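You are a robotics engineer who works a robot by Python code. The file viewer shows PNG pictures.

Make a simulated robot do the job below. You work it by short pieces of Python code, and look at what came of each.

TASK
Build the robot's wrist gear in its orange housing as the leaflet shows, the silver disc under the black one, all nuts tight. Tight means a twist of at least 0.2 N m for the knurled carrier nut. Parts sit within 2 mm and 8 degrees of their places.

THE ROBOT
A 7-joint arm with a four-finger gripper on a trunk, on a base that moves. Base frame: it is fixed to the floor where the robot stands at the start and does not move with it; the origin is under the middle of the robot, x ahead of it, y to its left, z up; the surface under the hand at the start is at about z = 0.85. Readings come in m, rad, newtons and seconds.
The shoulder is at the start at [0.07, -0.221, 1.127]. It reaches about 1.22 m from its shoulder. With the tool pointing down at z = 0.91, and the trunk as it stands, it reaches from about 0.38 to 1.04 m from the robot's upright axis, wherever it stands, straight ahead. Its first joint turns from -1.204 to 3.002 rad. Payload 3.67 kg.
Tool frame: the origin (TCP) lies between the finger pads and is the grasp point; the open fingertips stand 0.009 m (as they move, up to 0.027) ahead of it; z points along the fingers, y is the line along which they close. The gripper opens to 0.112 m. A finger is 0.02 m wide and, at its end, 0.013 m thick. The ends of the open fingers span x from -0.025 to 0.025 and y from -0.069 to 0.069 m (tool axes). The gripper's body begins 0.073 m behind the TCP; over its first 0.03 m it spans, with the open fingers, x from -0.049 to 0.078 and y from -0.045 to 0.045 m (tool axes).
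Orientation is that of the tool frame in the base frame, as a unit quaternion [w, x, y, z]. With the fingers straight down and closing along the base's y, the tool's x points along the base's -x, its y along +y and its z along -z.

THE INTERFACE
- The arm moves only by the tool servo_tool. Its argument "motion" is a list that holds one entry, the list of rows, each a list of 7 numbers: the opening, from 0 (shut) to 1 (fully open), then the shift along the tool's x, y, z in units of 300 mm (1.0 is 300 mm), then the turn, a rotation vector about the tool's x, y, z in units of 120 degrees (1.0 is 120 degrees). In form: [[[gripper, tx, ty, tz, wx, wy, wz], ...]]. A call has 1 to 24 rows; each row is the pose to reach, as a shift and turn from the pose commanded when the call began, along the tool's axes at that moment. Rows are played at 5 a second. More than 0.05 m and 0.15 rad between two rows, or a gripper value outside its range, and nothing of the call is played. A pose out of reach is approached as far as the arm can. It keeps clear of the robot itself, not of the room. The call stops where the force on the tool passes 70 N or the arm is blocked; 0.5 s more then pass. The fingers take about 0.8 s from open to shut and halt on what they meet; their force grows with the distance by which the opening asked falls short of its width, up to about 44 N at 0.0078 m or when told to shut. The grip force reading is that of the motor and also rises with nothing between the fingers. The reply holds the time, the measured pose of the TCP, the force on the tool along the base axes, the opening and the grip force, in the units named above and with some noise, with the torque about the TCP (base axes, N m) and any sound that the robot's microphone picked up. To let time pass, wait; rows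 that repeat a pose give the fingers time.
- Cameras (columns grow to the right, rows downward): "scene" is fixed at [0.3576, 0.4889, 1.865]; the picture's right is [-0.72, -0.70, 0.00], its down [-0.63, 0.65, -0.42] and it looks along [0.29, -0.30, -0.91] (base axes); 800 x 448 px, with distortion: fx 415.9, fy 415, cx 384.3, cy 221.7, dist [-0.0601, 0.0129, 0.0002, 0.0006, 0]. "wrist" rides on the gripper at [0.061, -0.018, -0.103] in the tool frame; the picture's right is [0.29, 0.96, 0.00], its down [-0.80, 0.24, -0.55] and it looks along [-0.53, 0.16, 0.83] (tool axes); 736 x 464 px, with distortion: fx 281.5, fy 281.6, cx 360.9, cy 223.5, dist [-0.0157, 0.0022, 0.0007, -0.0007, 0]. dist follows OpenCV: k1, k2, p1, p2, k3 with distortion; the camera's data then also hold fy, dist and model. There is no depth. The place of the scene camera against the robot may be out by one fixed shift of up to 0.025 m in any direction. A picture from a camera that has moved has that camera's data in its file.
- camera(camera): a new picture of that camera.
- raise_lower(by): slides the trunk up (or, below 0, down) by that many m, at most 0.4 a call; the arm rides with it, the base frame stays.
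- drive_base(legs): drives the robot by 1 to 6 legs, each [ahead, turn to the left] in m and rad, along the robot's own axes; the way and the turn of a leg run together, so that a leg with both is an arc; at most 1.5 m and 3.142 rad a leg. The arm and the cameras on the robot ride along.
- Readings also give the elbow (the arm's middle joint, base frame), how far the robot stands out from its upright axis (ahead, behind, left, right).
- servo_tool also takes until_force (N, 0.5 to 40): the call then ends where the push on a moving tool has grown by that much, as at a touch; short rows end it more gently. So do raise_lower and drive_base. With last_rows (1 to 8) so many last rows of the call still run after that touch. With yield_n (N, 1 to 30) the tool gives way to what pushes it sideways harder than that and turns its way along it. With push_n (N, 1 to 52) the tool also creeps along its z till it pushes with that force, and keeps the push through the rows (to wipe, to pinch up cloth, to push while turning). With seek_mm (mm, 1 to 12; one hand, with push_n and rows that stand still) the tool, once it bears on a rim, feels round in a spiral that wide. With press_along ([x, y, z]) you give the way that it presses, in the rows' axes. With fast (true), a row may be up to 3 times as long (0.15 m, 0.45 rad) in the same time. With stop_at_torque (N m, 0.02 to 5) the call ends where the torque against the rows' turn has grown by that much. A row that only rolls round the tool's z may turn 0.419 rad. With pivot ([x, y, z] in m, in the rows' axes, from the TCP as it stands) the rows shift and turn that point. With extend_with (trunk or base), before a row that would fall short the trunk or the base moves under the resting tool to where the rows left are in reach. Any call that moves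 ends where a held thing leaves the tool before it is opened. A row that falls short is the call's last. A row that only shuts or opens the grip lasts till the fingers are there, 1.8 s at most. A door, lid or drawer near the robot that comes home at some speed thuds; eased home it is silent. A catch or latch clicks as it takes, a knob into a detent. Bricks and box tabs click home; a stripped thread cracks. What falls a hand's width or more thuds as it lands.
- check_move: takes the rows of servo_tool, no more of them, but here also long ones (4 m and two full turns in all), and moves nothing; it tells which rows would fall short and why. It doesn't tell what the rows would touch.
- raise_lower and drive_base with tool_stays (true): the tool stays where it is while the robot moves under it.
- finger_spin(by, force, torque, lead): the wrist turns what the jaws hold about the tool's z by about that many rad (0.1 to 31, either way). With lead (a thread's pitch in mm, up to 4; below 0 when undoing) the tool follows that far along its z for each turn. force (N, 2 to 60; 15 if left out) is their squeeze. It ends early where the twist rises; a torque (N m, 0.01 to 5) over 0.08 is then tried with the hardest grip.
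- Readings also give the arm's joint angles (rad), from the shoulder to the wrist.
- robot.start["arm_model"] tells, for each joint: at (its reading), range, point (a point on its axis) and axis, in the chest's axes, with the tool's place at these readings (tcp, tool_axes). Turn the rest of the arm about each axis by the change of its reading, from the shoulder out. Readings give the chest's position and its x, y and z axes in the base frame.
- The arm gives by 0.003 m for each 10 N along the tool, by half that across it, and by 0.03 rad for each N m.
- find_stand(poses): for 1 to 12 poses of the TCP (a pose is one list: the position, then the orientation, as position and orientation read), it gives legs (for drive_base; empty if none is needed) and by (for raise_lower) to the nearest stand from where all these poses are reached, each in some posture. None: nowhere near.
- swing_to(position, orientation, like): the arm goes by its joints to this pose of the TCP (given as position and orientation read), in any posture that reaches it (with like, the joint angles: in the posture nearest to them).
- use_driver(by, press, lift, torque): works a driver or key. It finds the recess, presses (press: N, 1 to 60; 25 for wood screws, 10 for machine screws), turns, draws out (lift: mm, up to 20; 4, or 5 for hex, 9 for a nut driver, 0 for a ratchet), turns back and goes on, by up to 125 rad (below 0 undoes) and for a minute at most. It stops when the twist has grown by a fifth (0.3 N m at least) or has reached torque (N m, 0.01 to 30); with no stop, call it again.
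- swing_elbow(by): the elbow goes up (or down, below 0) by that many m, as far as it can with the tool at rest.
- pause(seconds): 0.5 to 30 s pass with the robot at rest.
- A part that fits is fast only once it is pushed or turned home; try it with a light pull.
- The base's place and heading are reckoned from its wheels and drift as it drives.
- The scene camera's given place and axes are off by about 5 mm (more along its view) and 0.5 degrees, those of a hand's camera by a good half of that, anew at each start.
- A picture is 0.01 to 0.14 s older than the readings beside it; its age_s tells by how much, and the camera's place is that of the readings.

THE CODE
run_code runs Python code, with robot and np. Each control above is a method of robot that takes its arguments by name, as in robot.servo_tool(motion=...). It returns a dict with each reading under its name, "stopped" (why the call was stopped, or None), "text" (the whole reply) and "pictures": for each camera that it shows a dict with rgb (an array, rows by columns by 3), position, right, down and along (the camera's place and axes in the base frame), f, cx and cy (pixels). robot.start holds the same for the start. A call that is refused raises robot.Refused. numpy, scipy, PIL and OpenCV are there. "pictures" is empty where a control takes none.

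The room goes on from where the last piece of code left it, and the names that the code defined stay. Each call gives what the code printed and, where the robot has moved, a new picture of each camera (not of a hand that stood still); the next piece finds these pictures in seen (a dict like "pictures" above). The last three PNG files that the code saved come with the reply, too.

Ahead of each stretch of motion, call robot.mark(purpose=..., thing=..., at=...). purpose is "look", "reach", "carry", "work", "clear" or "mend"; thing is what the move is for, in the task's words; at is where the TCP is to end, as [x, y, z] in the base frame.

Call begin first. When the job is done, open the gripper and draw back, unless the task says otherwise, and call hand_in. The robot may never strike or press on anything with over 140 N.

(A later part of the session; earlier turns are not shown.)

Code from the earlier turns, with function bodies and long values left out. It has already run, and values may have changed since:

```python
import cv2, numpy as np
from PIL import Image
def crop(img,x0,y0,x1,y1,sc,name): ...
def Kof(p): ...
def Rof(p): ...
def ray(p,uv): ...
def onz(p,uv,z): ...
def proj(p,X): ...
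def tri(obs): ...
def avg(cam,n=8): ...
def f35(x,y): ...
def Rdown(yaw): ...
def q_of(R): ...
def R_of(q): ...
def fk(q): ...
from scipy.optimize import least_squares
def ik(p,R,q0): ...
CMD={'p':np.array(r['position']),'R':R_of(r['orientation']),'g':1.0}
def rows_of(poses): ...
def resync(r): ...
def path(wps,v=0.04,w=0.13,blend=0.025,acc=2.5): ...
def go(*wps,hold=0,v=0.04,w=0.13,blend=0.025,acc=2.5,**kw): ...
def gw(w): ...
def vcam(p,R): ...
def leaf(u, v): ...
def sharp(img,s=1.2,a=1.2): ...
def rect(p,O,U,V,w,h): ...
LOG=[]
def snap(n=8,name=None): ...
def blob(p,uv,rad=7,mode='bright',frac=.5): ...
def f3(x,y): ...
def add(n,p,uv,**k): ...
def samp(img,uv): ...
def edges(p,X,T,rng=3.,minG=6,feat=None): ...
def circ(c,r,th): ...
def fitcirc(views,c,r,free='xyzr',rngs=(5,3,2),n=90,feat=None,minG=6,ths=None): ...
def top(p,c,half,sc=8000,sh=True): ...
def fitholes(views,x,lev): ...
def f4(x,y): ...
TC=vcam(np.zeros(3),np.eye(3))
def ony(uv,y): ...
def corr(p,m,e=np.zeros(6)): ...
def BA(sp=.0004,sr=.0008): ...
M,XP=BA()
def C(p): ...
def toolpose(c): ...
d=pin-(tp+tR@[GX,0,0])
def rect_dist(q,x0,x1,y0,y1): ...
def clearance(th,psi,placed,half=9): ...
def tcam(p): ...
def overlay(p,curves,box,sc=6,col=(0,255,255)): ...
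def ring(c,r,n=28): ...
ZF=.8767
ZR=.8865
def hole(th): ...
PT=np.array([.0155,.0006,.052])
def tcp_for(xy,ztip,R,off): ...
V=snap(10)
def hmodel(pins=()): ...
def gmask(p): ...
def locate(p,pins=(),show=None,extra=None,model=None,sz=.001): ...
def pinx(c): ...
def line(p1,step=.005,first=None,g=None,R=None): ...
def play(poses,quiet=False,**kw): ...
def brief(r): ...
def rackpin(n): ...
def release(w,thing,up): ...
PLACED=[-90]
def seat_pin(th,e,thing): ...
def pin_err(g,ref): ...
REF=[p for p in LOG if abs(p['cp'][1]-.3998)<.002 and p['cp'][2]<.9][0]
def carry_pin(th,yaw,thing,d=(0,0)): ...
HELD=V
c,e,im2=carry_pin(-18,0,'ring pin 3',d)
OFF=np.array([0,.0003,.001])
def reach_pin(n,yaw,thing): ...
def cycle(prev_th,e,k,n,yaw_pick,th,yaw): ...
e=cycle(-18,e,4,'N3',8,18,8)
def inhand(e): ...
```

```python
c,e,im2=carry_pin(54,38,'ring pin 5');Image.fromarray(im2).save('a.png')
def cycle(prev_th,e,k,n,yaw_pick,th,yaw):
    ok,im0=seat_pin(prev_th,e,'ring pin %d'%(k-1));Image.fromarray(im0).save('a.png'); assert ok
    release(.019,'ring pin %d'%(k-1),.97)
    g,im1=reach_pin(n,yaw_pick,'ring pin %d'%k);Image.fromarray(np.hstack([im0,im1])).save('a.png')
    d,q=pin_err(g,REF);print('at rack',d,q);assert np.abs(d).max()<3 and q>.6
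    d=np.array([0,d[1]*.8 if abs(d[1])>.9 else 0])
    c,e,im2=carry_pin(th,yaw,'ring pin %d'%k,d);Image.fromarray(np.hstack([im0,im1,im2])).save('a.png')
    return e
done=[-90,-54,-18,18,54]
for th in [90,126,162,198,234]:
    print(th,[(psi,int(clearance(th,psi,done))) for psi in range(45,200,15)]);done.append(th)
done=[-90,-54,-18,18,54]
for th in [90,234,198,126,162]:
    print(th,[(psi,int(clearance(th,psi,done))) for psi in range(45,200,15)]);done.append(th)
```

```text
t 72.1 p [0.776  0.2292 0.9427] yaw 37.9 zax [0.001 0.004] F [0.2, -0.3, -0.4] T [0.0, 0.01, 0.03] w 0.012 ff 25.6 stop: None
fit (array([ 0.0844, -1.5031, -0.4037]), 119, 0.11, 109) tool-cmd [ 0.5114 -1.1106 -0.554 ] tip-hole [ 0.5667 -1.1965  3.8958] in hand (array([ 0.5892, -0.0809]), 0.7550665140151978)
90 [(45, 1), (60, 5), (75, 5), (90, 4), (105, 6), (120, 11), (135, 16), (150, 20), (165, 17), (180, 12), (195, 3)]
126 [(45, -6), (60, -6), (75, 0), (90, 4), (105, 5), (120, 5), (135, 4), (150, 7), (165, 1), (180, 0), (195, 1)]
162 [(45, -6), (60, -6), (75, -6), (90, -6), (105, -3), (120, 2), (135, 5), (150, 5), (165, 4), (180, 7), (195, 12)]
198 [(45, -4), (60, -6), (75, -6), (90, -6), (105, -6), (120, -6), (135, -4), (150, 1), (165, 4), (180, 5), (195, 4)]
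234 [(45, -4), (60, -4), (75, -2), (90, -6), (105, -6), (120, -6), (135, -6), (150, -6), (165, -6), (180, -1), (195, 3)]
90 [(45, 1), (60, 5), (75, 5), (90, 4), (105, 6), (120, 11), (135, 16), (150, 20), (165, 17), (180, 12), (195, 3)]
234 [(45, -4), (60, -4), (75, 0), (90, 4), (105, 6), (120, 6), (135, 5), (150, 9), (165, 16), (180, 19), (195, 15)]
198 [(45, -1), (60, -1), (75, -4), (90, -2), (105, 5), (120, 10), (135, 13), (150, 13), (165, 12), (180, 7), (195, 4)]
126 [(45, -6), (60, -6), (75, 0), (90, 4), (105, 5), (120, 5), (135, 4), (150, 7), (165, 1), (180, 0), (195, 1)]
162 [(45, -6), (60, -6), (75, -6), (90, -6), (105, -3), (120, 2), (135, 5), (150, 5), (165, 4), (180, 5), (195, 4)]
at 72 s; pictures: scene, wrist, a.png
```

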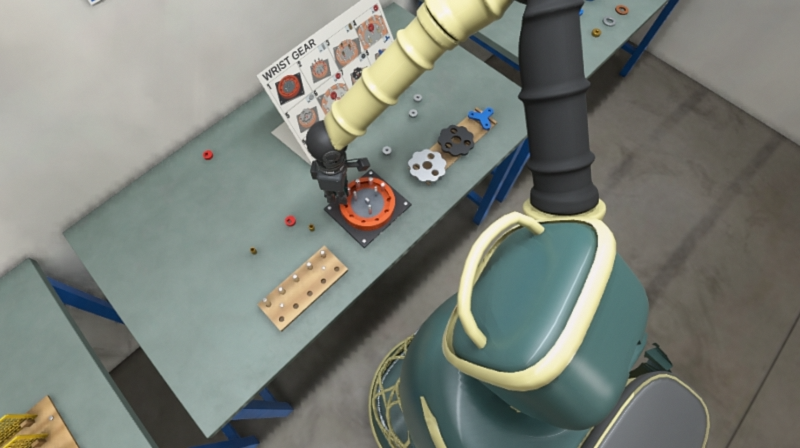

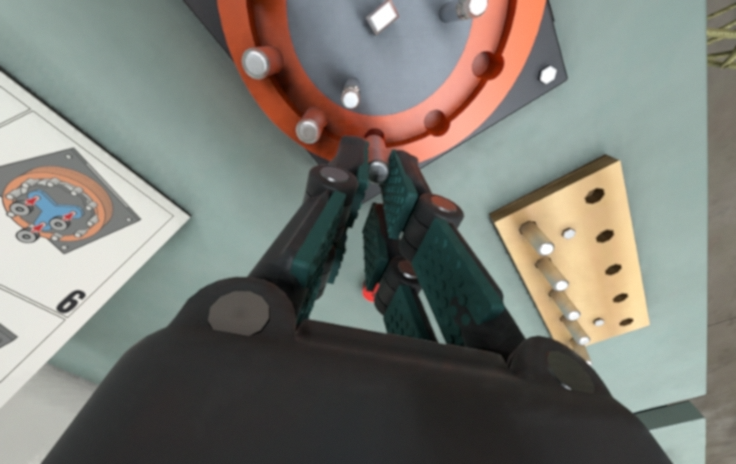

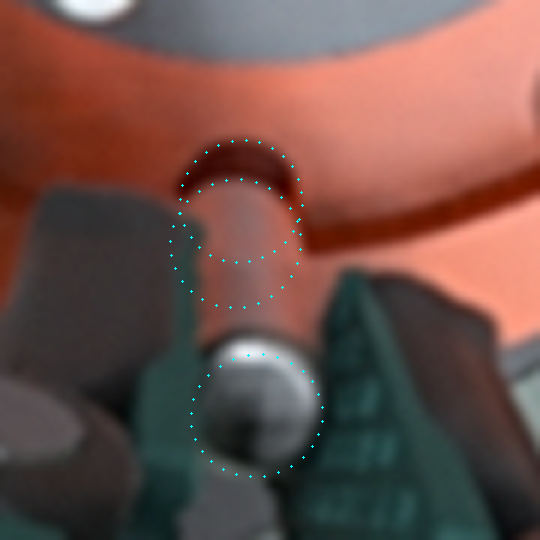

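```python
OFF=np.array([0,0,.0003])
e=cycle(54,e,6,'F4',80,90,80)
```

```text
t 74.2 p [0.7753 0.2306 0.9162] yaw 37.9 zax [0.001 0.004] F [-0.2, -0.4, 1.6] T [-0.02, 0.02, 0.0] w 0.012 ff 25.4 stop: stopped in row 7: the force on the tool changed by as much as was aske
fit (array([ 0.6965, -2.03  , -0.9059]), 105, 0.13, 93) cmd z 0.9155 tip-floor [  0.4042   0.2191 -11.564 ]
t 78.4 p [0.7102 0.5503 0.9011] yaw 80.0 zax [-0.003  0.003] F [0.3, -0.3, -0.5] T [-0.01, 0.02, -0.03] w 0.0226 ff 0.0 stop: None
at rack [-4.8042 -3.5552] 0.7003487944602966
Traceback (most recent call last):
  File "code32", line 2, in <module>
    e=cycle(54,e,6,'F4',80,90,80)
  File "code31", line 6, in cycle
    d,q=pin_err(g,REF);print('at rack',d,q);assert np.abs(d).max()<3 and q>.6
                                                   ^^^^^^^^^^^^^^^^^^^^^^^^^^
AssertionError
at 78 s; pictures: scene, wrist, a.png
```

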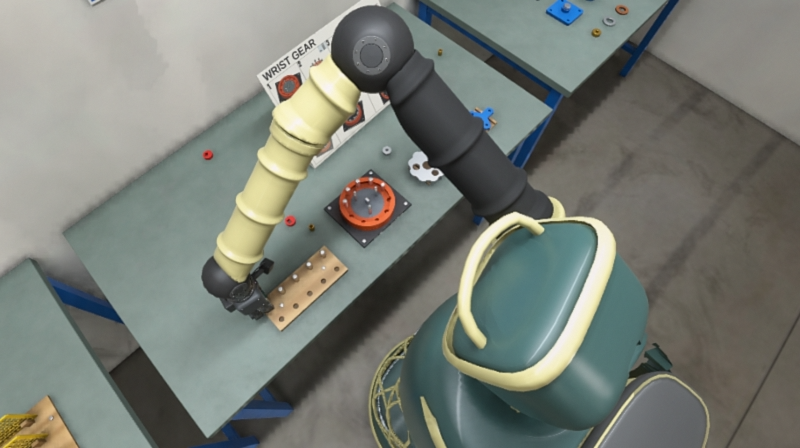

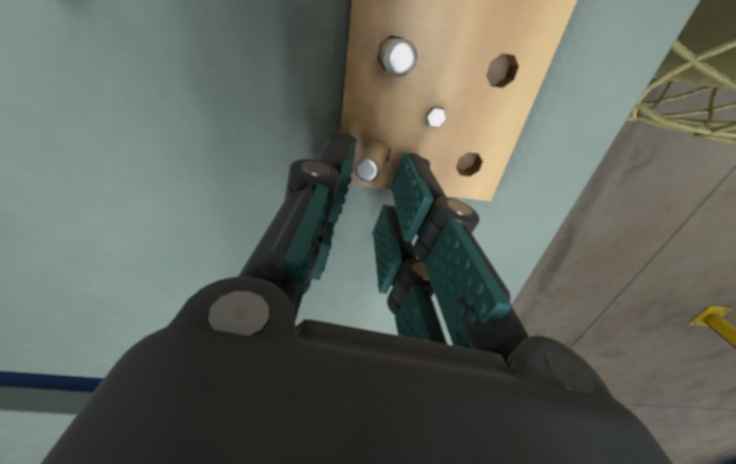

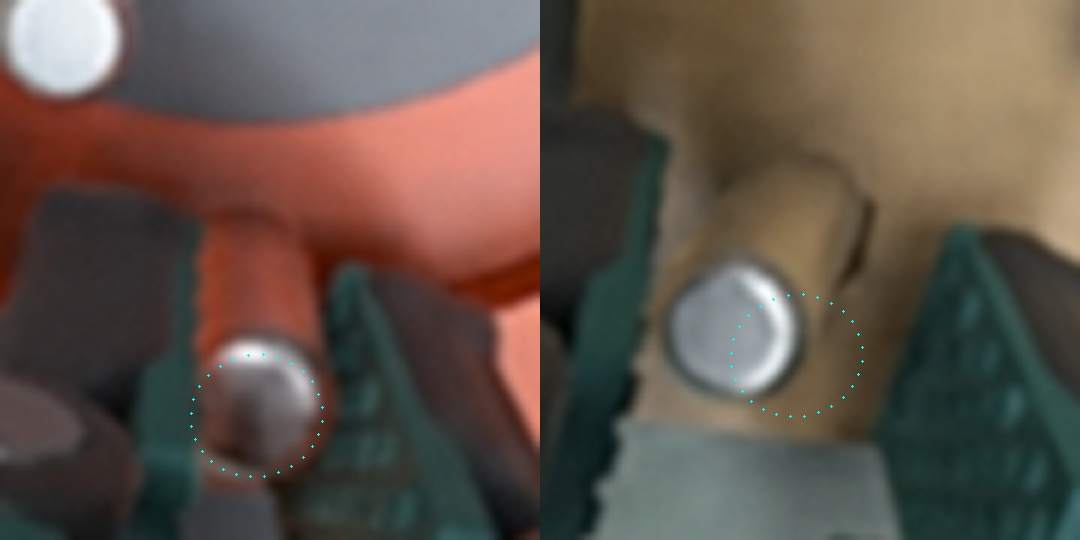

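```python
g=LOG[-1];c=tcam(g)
print(onz(c,(366.8,169.6),.012))
print('holes',onz(c,(469.5,164),.039),onz(c,(502.5,70.5),.039),'F3',onz(c,(400,55),.012),'screw',onz(c,(436,117),.035))
Image.fromarray(overlay(c,[ring([.0155,.0006,.039],.007),ring([.0155,.0006,.012],.0048)],(330,20,530,200),6)).save('a.png')
```

```text
[ 0.0162 -0.0044  0.012 ]
holes [0.0241 0.0508 0.039 ] [0.068  0.0435 0.039 ] F3 [ 0.0606 -0.0059  0.012 ] screw [0.0416 0.0223 0.035 ]
at 78 s; pictures: a.png
```

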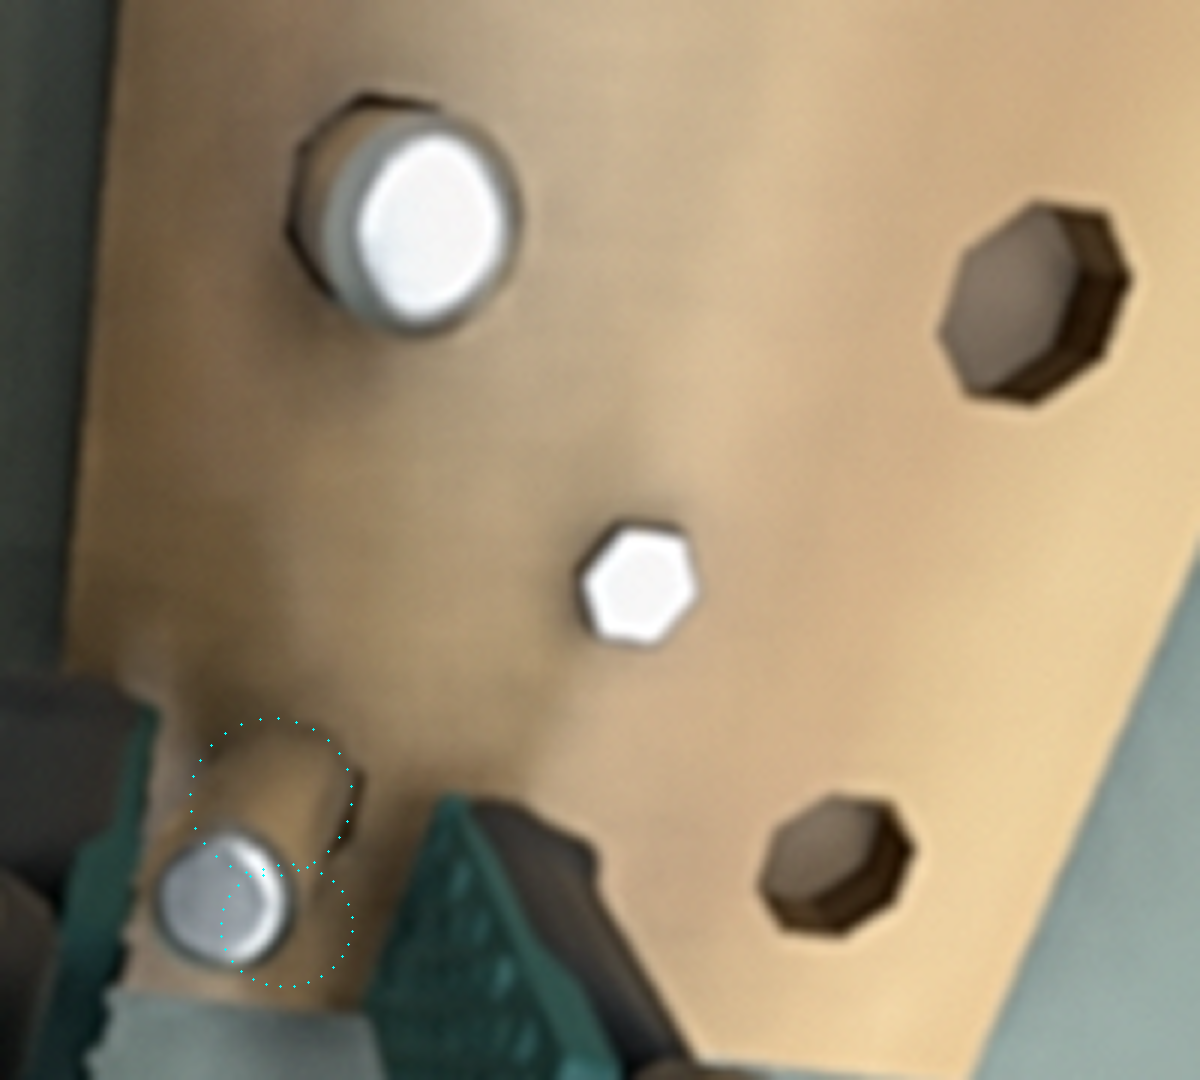

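```python
c,e,im2=carry_pin(90,80,'ring pin 6',(0,.8));Image.fromarray(cv2.resize(im2,None,fx=1.6,fy=1.6)).save('a.png')
```

```text
t 83.5 p [0.7319 0.2478 0.9462] yaw 80.0 zax [-0.003  0.003] F [0.0, -0.2, -0.4] T [0.02, 0.03, 0.01] w 0.0118 ff 26.1 stop: None
fit (array([ 2.4238, -3.026 , -0.0233]), 88, 0.12, 83) tool-cmd [ 1.5113 -1.159   2.8738] tip-hole [ 1.454  -0.8464  7.9873] in hand (array([-1.4072, -0.5751]), 0.777985155582428)
at 84 s; pictures: scene, wrist, a.png
```

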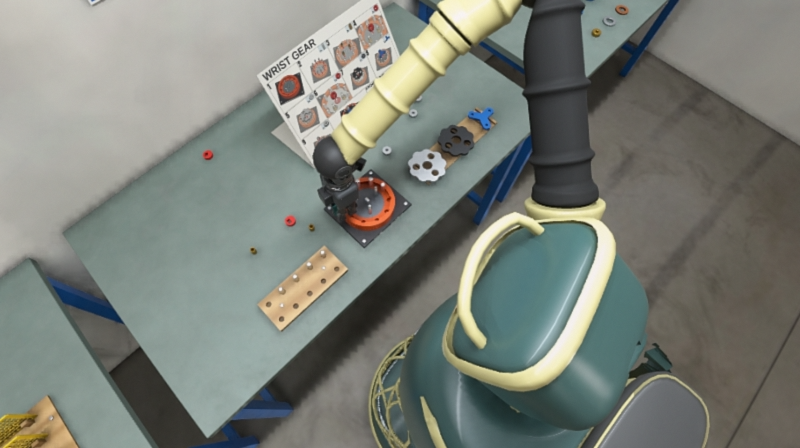

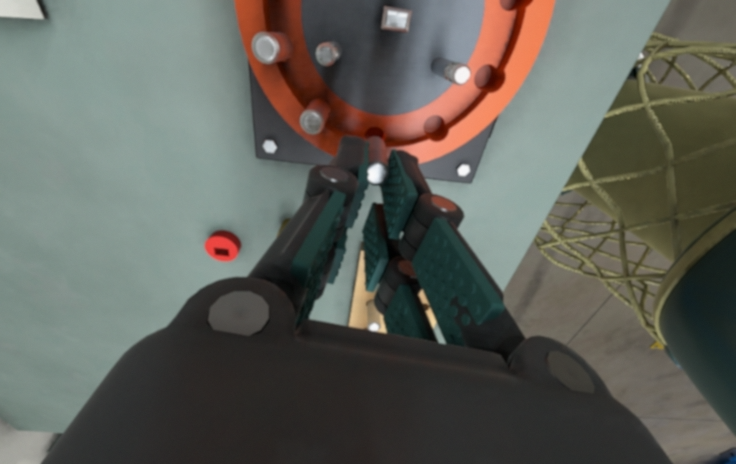

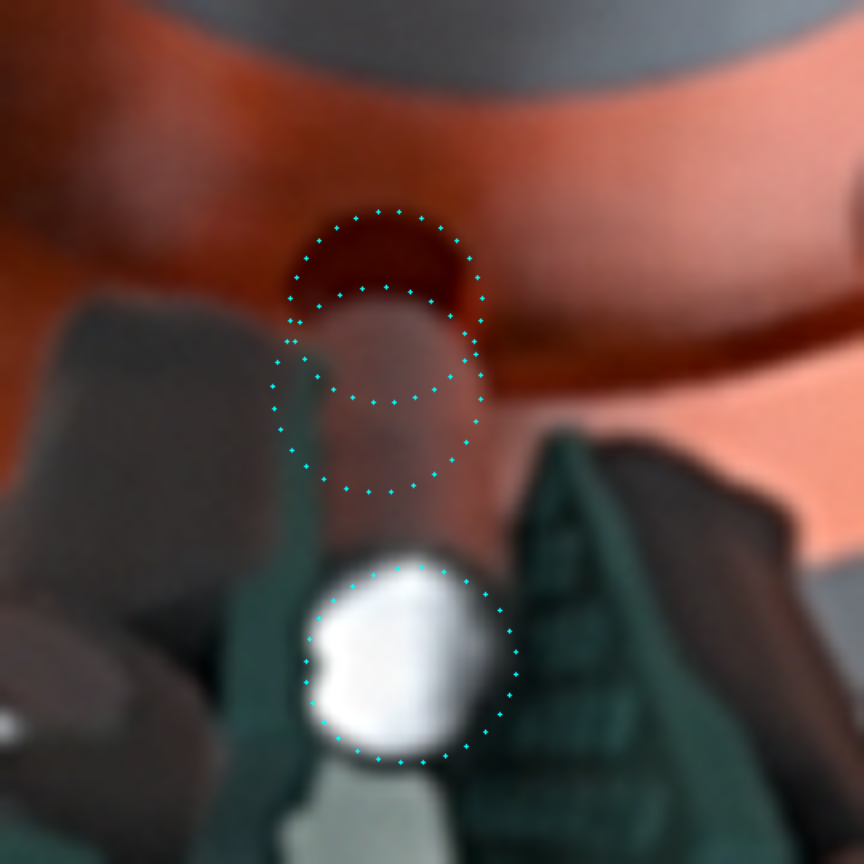

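```python
OFF=np.array([.001,-.0008,.0015])
def cycle(prev_th,e,k,n,yaw_pick,th,yaw):
    ok,im0=seat_pin(prev_th,e,'ring pin %d'%(k-1));Image.fromarray(im0).save('a.png'); assert ok
    release(.019,'ring pin %d'%(k-1),.97)
    g,im1=reach_pin(n,yaw_pick,'ring pin %d'%k);Image.fromarray(np.hstack([im0,im1])).save('a.png')
cycle(90,e+CMD['R']@[-.0007,0,0],7,'F3',105,126,110)
```

```text
t 85.7 p [0.7311 0.2477 0.9177] yaw 80.1 zax [-0.005  0.009] F [-0.2, -0.5, 2.0] T [0.03, 0.01, -0.02] w 0.0118 ff 25.4 stop: stopped in row 8: the force on the tool changed by as much as was aske
fit (array([ 2.5771, -1.9427,  0.4098]), 76, 0.15, 65) cmd z 0.9170 tip-floor [  0.1409  -0.841  -11.0609]
t 89.6 p [0.7044 0.5067 0.9014] yaw 105.1 zax [0.001 0.004] F [-0.6, 0.0, 0.5] T [-0.01, -0.03, -0.03] w 0.023 ff 0.1 stop: None
at 90 s; pictures: scene, wrist, a.png
```

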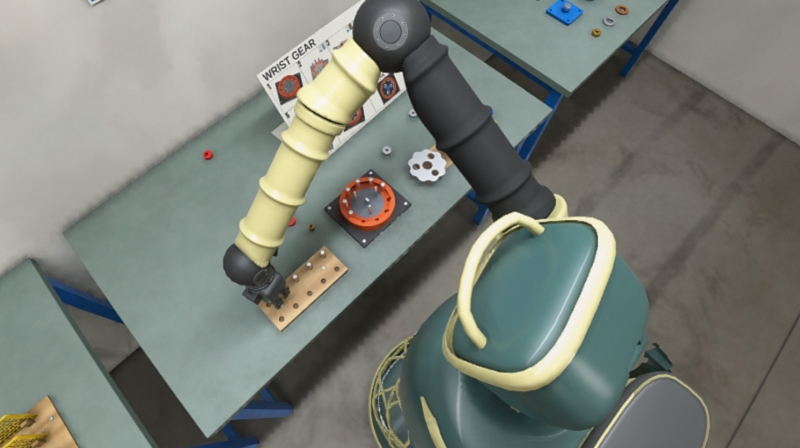

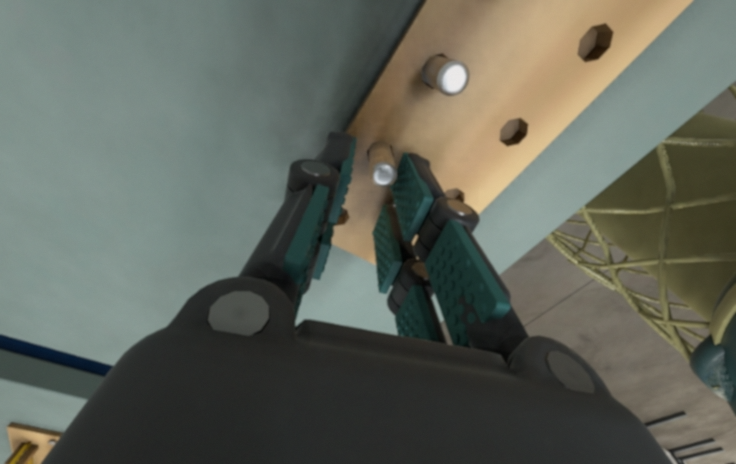

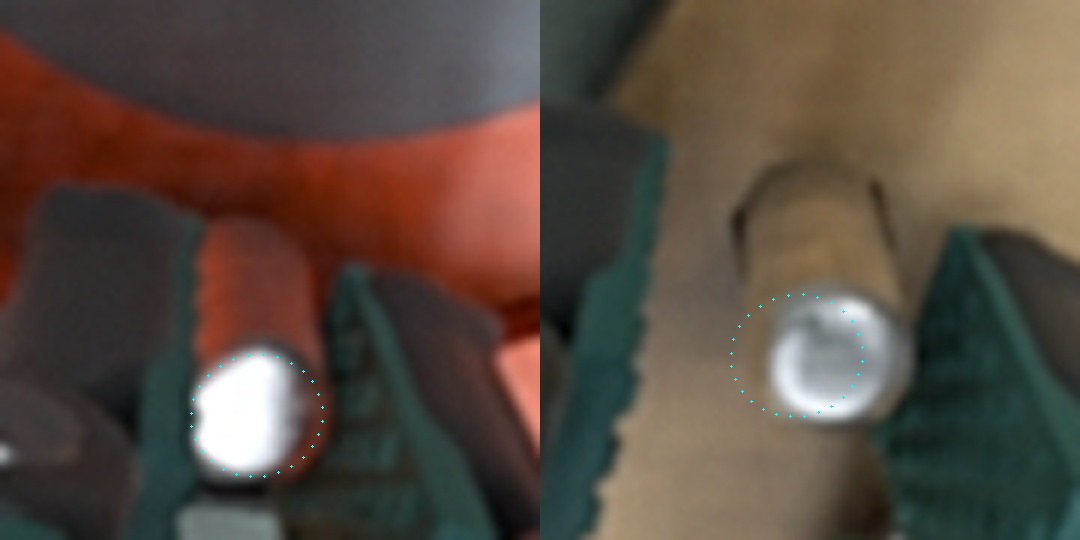

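```python
c=tcam(LOG[-1]);t=onz(c,(335+(836-540)/6-.4,115+360/6-.4),.012);print(t)
c,e,im2=carry_pin(126,110,'ring pin 7',(0,(t[1]-.0006)*1000));Image.fromarray(cv2.resize(im2,None,fx=1.6,fy=1.6)).save('a.png')
```

```text
[0.0161 0.0035 0.012 ]
t 94.0 p [0.6878 0.2386 0.944 ] yaw 110.0 zax [0.001 0.004] F [0.6, 0.1, -0.5] T [0.01, 0.01, -0.01] w 0.0121 ff 26.0 stop: None
fit (array([ 2.0329, -3.694 , -1.0407]), 84, 0.09, 75) tool-cmd [ 1.2449 -0.8032  0.1522] tip-hole [0.2983 0.2302 4.0913] in hand (array([-0.8802, -0.0545]), 0.7838899493217468)
at 94 s; pictures: scene, wrist, a.png
```

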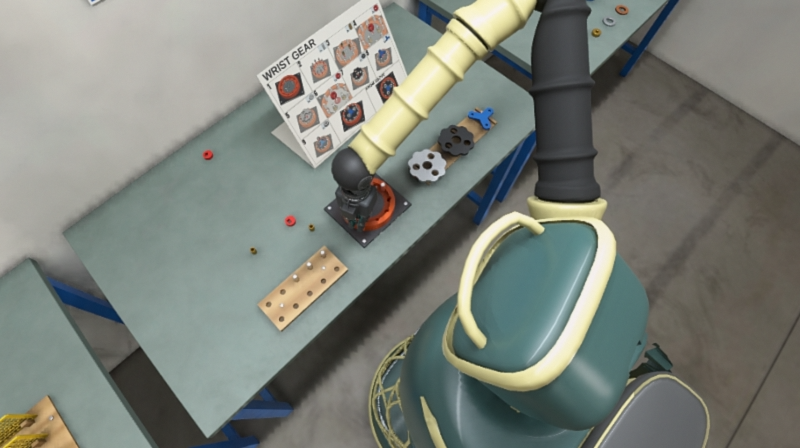

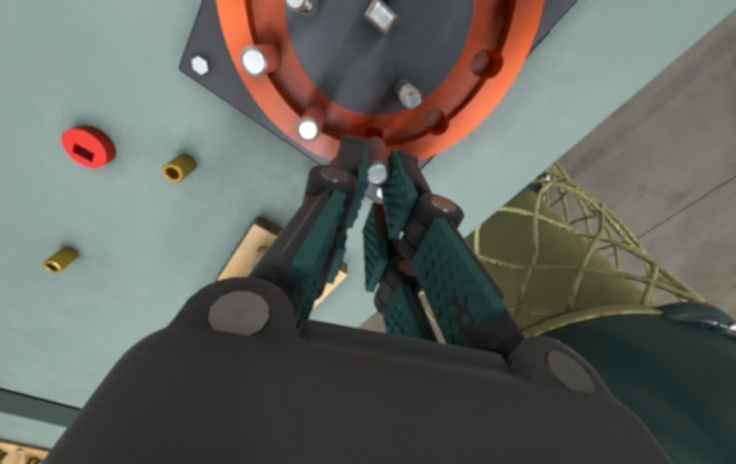

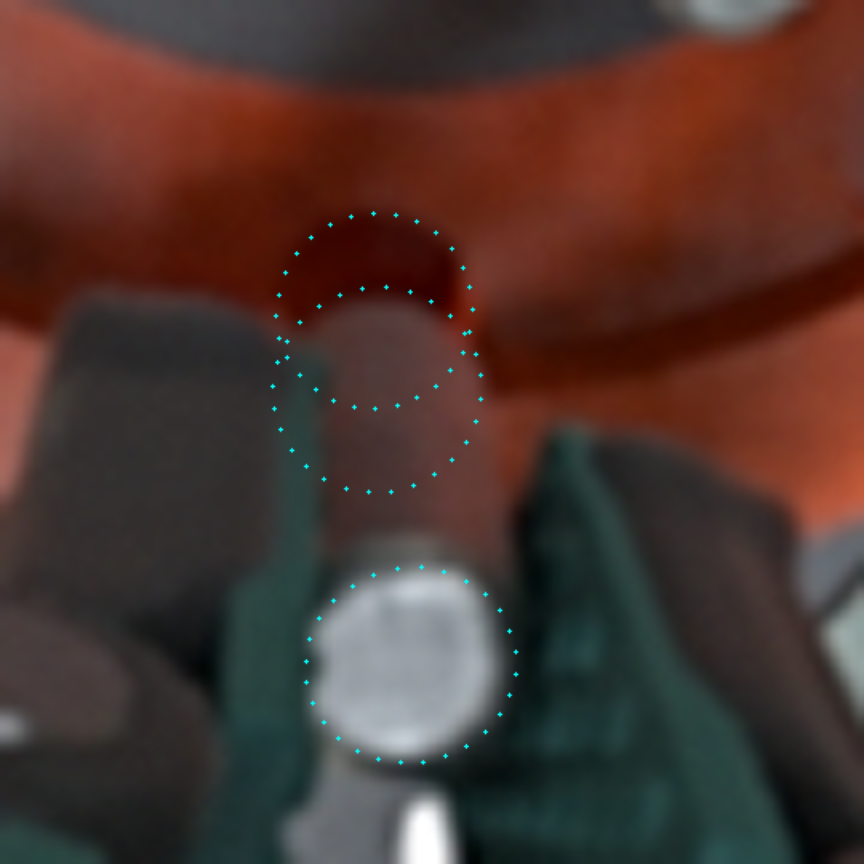

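```python
RACKOFF=np.array([-.0024,-.0006])
def rackpin(n): return np.array([.6569,.3552])+int(n[1])*np.array([.00036,.045])+(n[0]=='F')*np.array([.05,-.0004])+RACKOFF
OFF=np.array([.0012,-.0008,.0008])
cycle(126,e+CMD['R']@[-.0007,0,0],8,'F2',120,234,120)
```

```text
t 95.7 p [0.6886 0.2367 0.9254] yaw 109.8 zax [-0.003  0.007] F [-1.3, 1.3, 0.3] T [0.11, 0.09, -0.02] w 0.0121 ff 25.3 stop: stopped in row 6: the force on the tool changed by as much as was aske
fit (array([ 4.0879, -3.0097,  0.3039]), 70, 0.12, 60) cmd z 0.9247 tip-floor [ 0.4687 -0.8894 -3.6059]
Traceback (most recent call last):
  File "code37", line 4, in <module>
    cycle(126,e+CMD['R']@[-.0007,0,0],8,'F2',120,234,120)
    ~~~~~^^^^^^^^^^^^^^^^^^^^^^^^^^^^^^^^^^^^^^^^^^^^^^^^
  File "code35", line 3, in cycle
    ok,im0=seat_pin(prev_th,e,'ring pin %d'%(k-1));Image.fromarray(im0).save('a.png'); assert ok
                                                                                              ^^
AssertionError
at 96 s; pictures: scene, wrist, a.png
```

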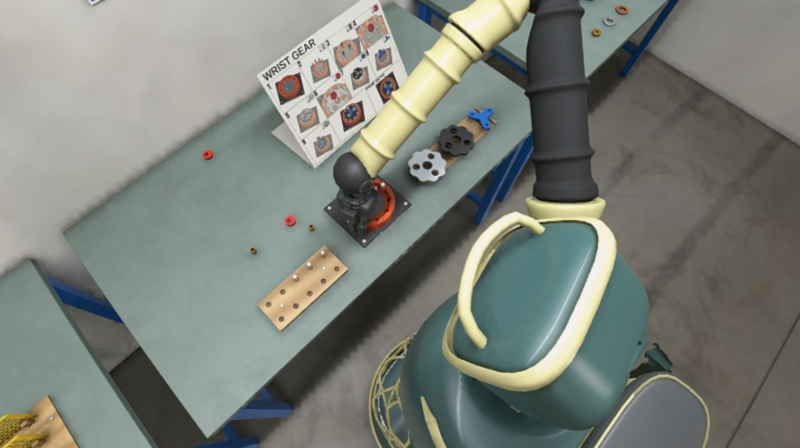

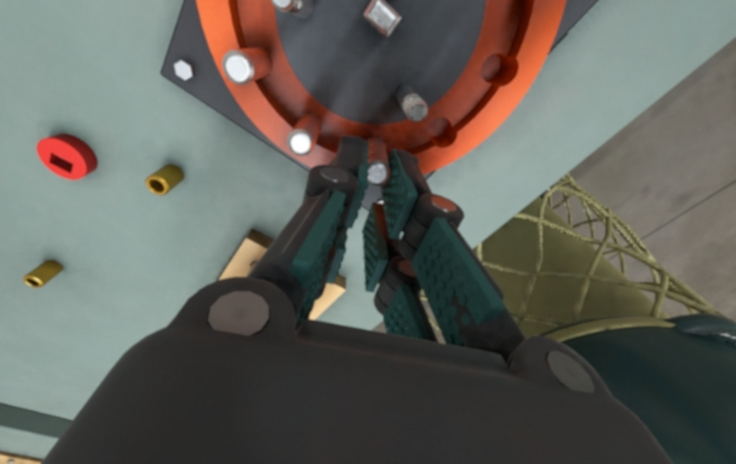

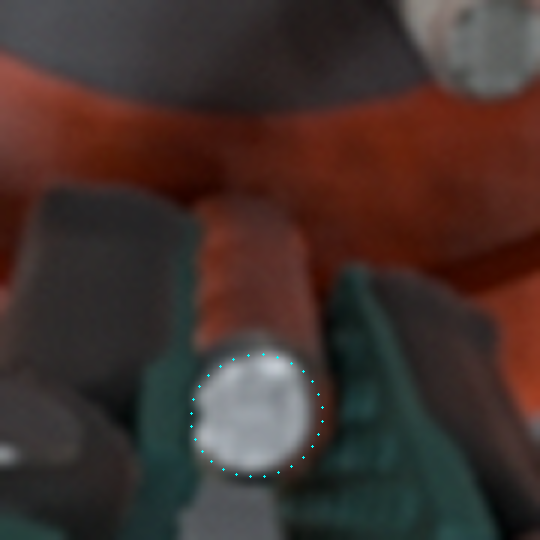

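```python
robot.mark(purpose='work',thing='ring pin 7',at=[CMD['p'][0],CMD['p'][1],.916])
def seat_more(th,dxy):
    tgt=np.r_[CMD['p'][:2]+dxy,.9125]
    r=play(line(tgt,.003),until_force=8)
    V=snap(6);c=locate(V,pins=PLACED+[th]);tp,tR=toolpose(c);e=(tp+tR@PT)-np.r_[hole(th),ZF]
    print('fit',c['fit'],'cmd z %.4f'%CMD['p'][2],'tip-floor',e*1000)
    ok=e[2]<-.0106
    if ok: PLACED.append(th)
    return ok
ok=seat_more(126,np.array([-.0004,.0005]));assert ok
release(.019,'ring pin 7',.97)
g,im1=reach_pin('F2',120,'ring pin 8');Image.fromarray(im1).save('a.png')
```

```text
t 97.4 p [0.6891 0.2359 0.9167] yaw 110.0 zax [-0.001  0.006] F [-1.0, 0.7, 0.3] T [0.01, -0.01, -0.02] w 0.0121 ff 26.2 stop: stopped in row 5: the force on the tool changed by as much as was aske
fit (array([ 2.3475, -2.8565, -0.1994]), 69, 0.1, 60) cmd z 0.9160 tip-floor [  0.4756  -0.6709 -12.1154]
t 101.2 p [0.6971 0.4582 0.8998] yaw 119.8 zax [0.    0.004] F [0.2, 0.1, 0.4] T [0.01, -0.01, -0.02] w 0.023 ff 0.3 stop: None
at 101 s; pictures: scene, wrist, a.png
```

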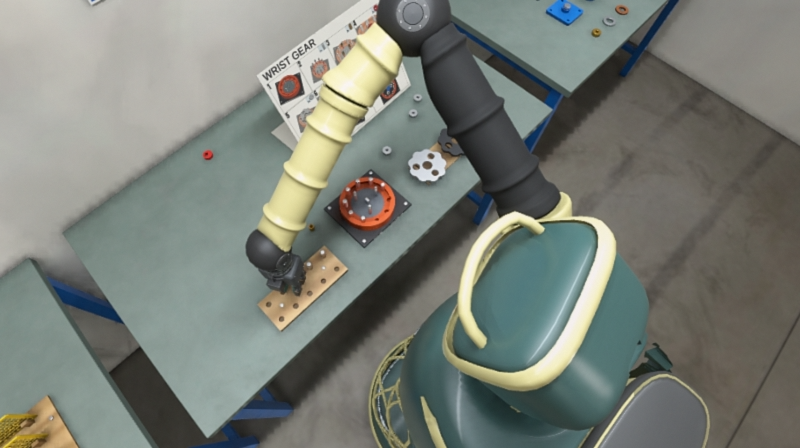

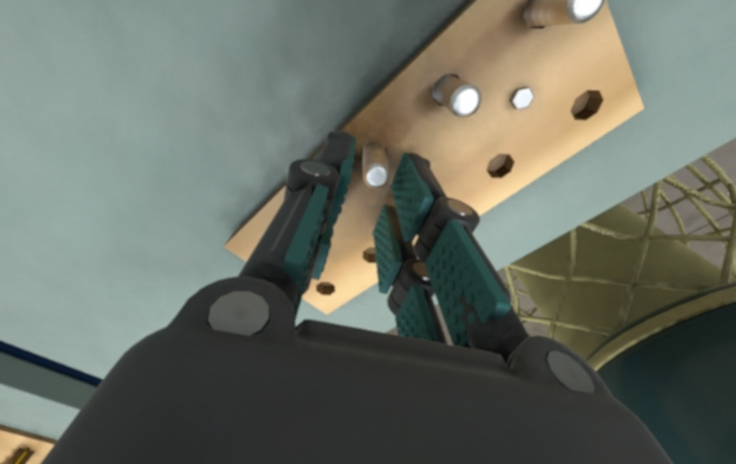

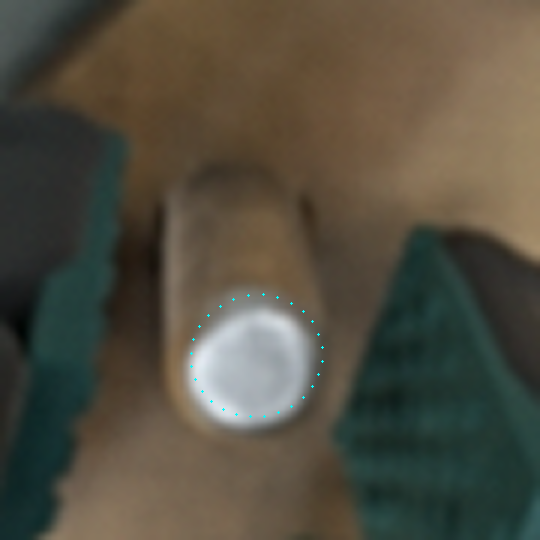

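```python
c,e,im2=carry_pin(234,120,'ring pin 8');Image.fromarray(cv2.resize(im2,None,fx=1.6,fy=1.6)).save('a.png')
def tipfit(p):
    """x of the held pin's tip in the tool frame, from its near edge"""
    c=tcam(p);x=np.array([0.,0.])
    for rg in (3.5,2):
        X,T=circ(PT+[x[0],0,-.0012],.006,np.radians(np.linspace(-35,25,13)));e_,n,ok=edges(c,X,T,rg,2)
        s=least_squares(lambda y:((proj(c,X+[y[0]/1000,0,0])-e_)*n).sum(1)[ok],[0.],loss='cauchy',f_scale=.3);x[0]+=s.x[0]/1000
    return x[0],int(ok.sum())
print(tipfit(LOG[-1]),tipfit(HELD),[tipfit(p) for p in LOG if .93<p['cp'][2]<.95 and p['w']<.013])
```

```text
t 105.8 p [0.6858 0.1413 0.9433] yaw 119.8 zax [0.    0.004] F [0.4, -0.2, -0.4] T [-0.02, 0.01, 0.01] w 0.012 ff 25.5 stop: None
fit (array([-0.2808,  0.2309, -0.2635]), 30, 0.68, 10) tool-cmd [-2.7948  1.4524  1.2583] tip-hole [-3.9617  2.5466  5.8861] in hand (array([-2.2736,  0.2901]), 0.8008680939674377)
(np.float64(-0.0018791539841371012), 13) (np.float64(-5.450591333118525e-05), 13) [(np.float64(-5.450591333118525e-05), 13), (np.float64(-0.00048076477876266666), 13), (np.float64(-0.0001513016499108961), 13), (np.float64(-0.001359716488958186), 13), (np.float64(-5.745448891144793e-05), 13), (np.float64(-0.0005537371893414572), 13), (np.float64(-0.0006701707686397854), 13), (np.float64(-0.0018791539841371012), 13)]
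at 106 s; pictures: scene, wrist, a.png
```

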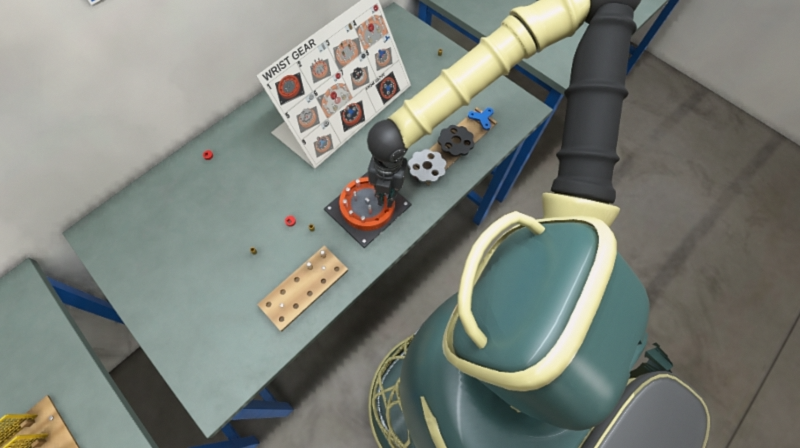

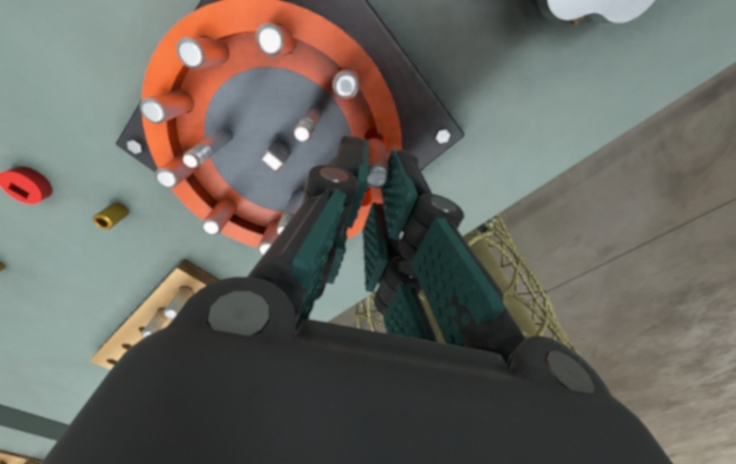

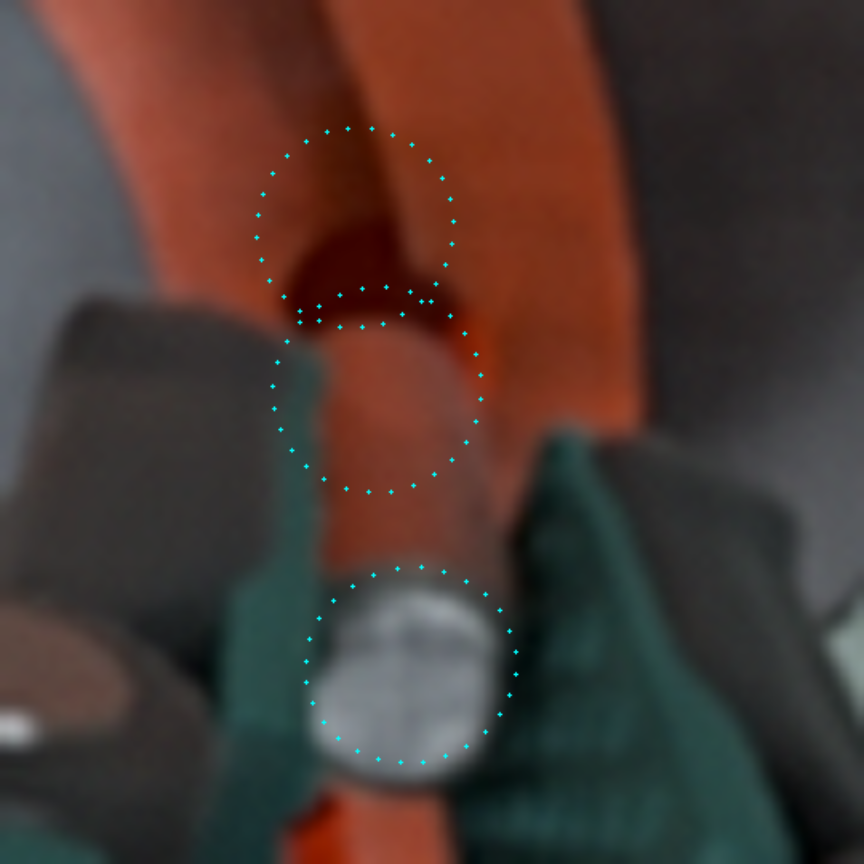

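```python
TCc=corr(TC,M)
def C(p):
    c=corr(p,M)
    if 'cp' in p:
        R=Rof(c)@Rof(TCc).T; c['position']=p['cp']+OFF+R@TCc['position']
    return c
def tip_err(th,V=None):
    V=LOG[-1] if V is None else V
    c=locate(V,pins=PLACED);tp,tR=toolpose(c);dx=tipfit(V)[0]
    e=(tp+tR@(PT+[dx,0,0]))-np.r_[hole(th),ZR]
    print('fit',c['fit'],'tool-cmd',(tp-CMD['p'])*1000,'in hand %.1f'%(dx*1000),'tip-hole',e*1000)
    return c,e,overlay(c,[tp+ring(PT+[dx,0,-.0012],.006)@tR.T,ring(np.r_[hole(th),ZF],.0061)],(335,105,425,195),8)
c,e,im=tip_err(234);Image.fromarray(im).save('a.png')
```

```text
fit (array([ 0.9636, -0.3084, -0.5177]), 120, 0.13, 107) tool-cmd [ 2.1636 -1.1084  0.2823] in hand -1.9 tip-hole [0.0584 1.614  4.9187]
at 106 s; pictures: a.png
```

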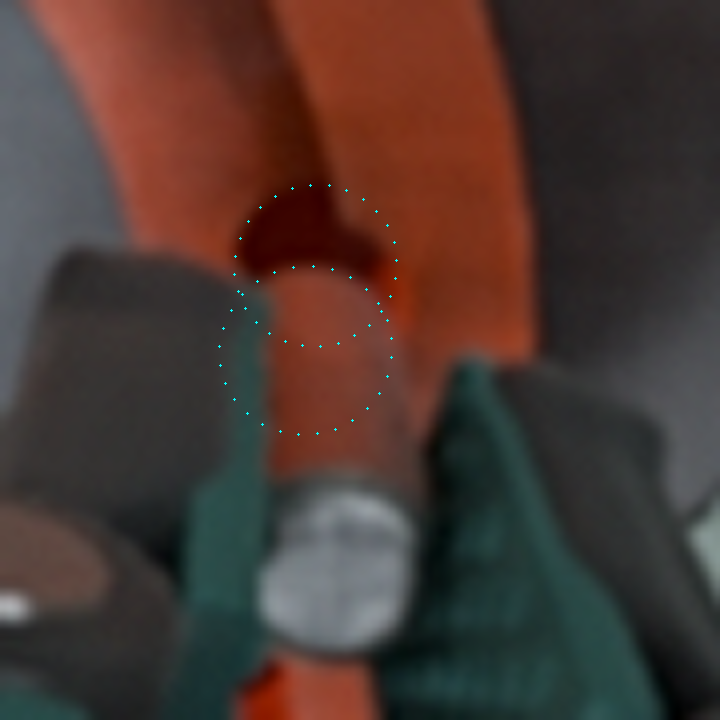

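```python
def seat_pin(th,e,thing):
    tgt=CMD['p']-e-[0,0,ZR-.8608]
    r=play(line(tgt,.0045),until_force=8)
    V=snap(6);c=locate(V,pins=PLACED+[th]);tp,tR=toolpose(c);e=(tp+tR@PT)-np.r_[hole(th),ZF]
    print('fit',c['fit'],'cmd z %.4f'%CMD['p'][2],'tip-floor',e*1000)
    ok=e[2]<-.0106
    if ok: PLACED.append(th)
    return ok,overlay(c,[tp+ring(PT-[0,0,.04],.0048)@tR.T],(335,105,425,195),6)
RACKOFF=np.array([-.0028,.0008]);OFF=np.array([.0019,-.001,.0005])
cycle(234,e,9,'F1',125,198,125)
```

```text
t 108.0 p [0.6848 0.1418 0.9156] yaw 119.8 zax [0.    0.004] F [-0.1, 1.8, 1.6] T [0.01, -0.02, 0.02] w 0.012 ff 25.9 stop: stopped in row 7: the force on the tool changed by as much as was aske
fit (array([-0.121 ,  0.3725,  0.6056]), 107, 0.11, 90) cmd z 0.9149 tip-floor [  0.5155  -1.1829 -12.7626]
t 111.9 p [0.6968 0.413  0.9008] yaw 125.1 zax [-0.003  0.004] F [0.2, 0.3, 0.5] T [-0.01, 0.0, 0.02] w 0.0228 ff 0.0 stop: None
at 112 s; pictures: scene, wrist, a.png
```

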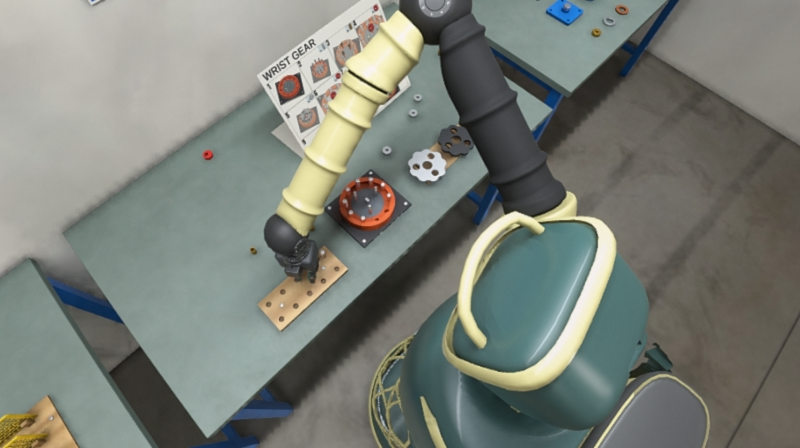

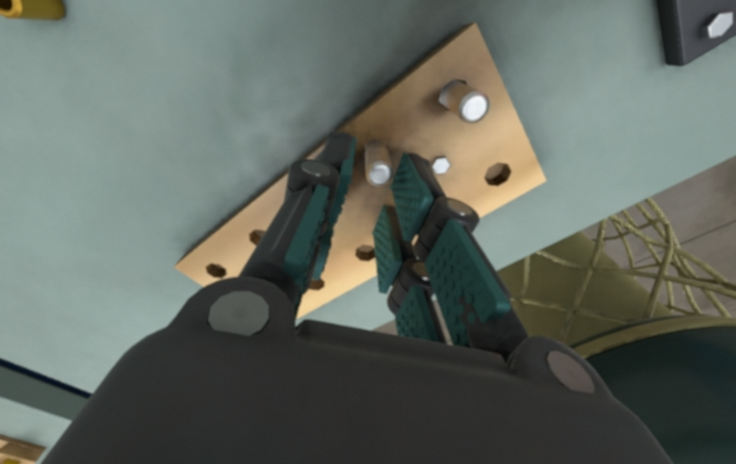

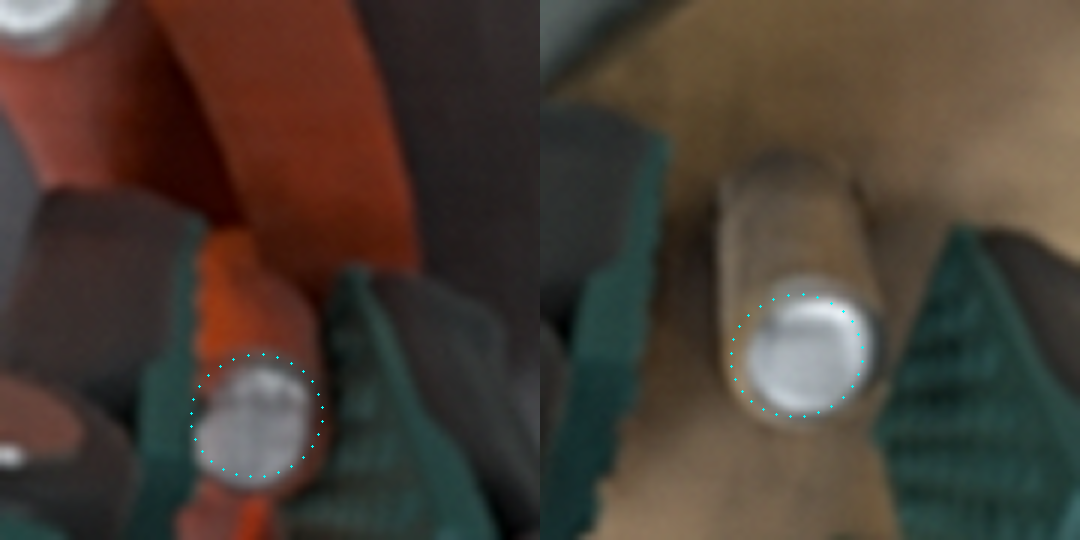

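```python
c,e,im2=carry_pin(198,125,'ring pin 9',(0,.7))
c,e,im=tip_err(198);Image.fromarray(im).save('a.png')
```

```text
t 116.7 p [0.6637 0.17   0.9457] yaw 125.0 zax [-0.002  0.001] F [0.3, 0.5, -0.2] T [0.01, 0.01, 0.03] w 0.0121 ff 25.2 stop: None
fit (array([ 0.4524, -0.4871,  1.4347]), 100, 0.09, 95) tool-cmd [ 2.3524 -1.4871  1.9347] tip-hole [ 0.4459 -0.3708  6.9046] in hand (array([ 2.4481, -0.3576]), 0.5801223516464233)
fit (array([ 0.4524, -0.4871,  1.4347]), 100, 0.09, 95) tool-cmd [ 2.3524 -1.4871  1.9347] in hand -0.1 tip-hole [ 0.4    -0.3055  6.9048]
at 117 s; pictures: scene, wrist, a.png
```

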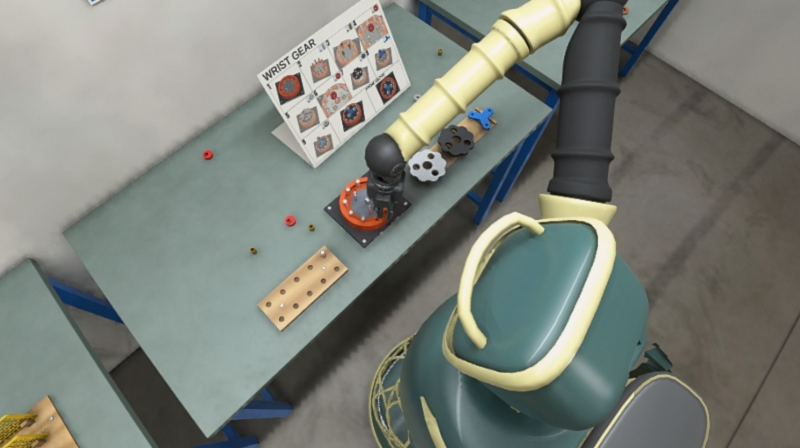

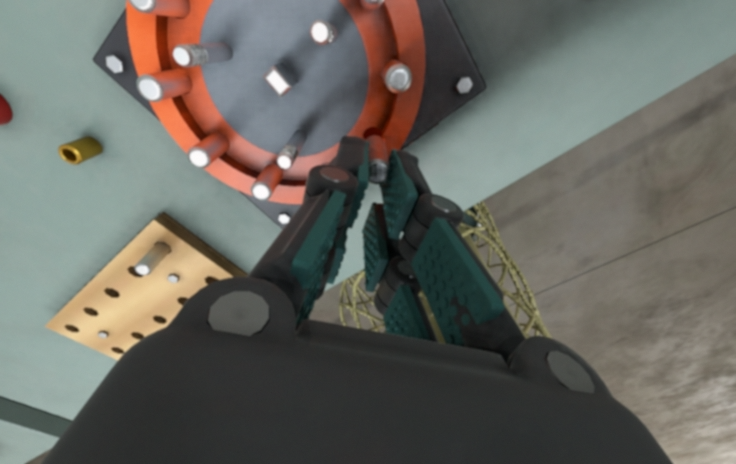

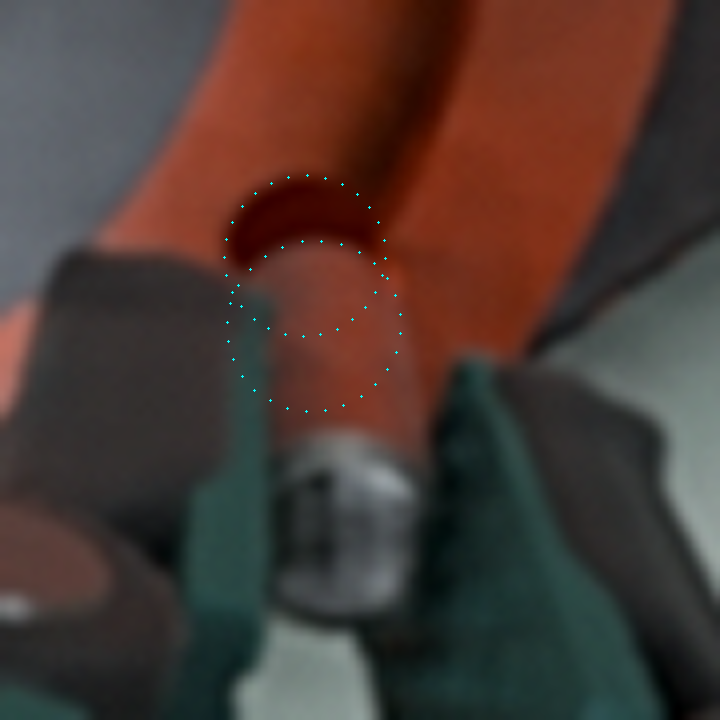

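```python
RACKOFF=np.array([-.0035,.0005])
cycle(198,e,10,'F0',145,162,145)
```

```text
t 119.0 p [0.6612 0.1708 0.9156] yaw 125.0 zax [-0.002  0.001] F [-1.2, 0.9, 2.5] T [0.01, 0.0, 0.02] w 0.0121 ff 26.5 stop: stopped in row 8: the force on the tool changed by as much as was aske
fit (array([-0.1644, -0.4623,  1.3172]), 69, 0.09, 67) cmd z 0.9149 tip-floor [ -0.4747  -0.0167 -12.0032]
t 122.5 p [0.6904 0.364  0.9017] yaw 145.0 zax [-0.001  0.003] F [0.7, -0.2, -0.5] T [-0.01, -0.04, -0.02] w 0.0238 ff 0.1 stop: None
at 122 s; pictures: scene, wrist, a.png
```

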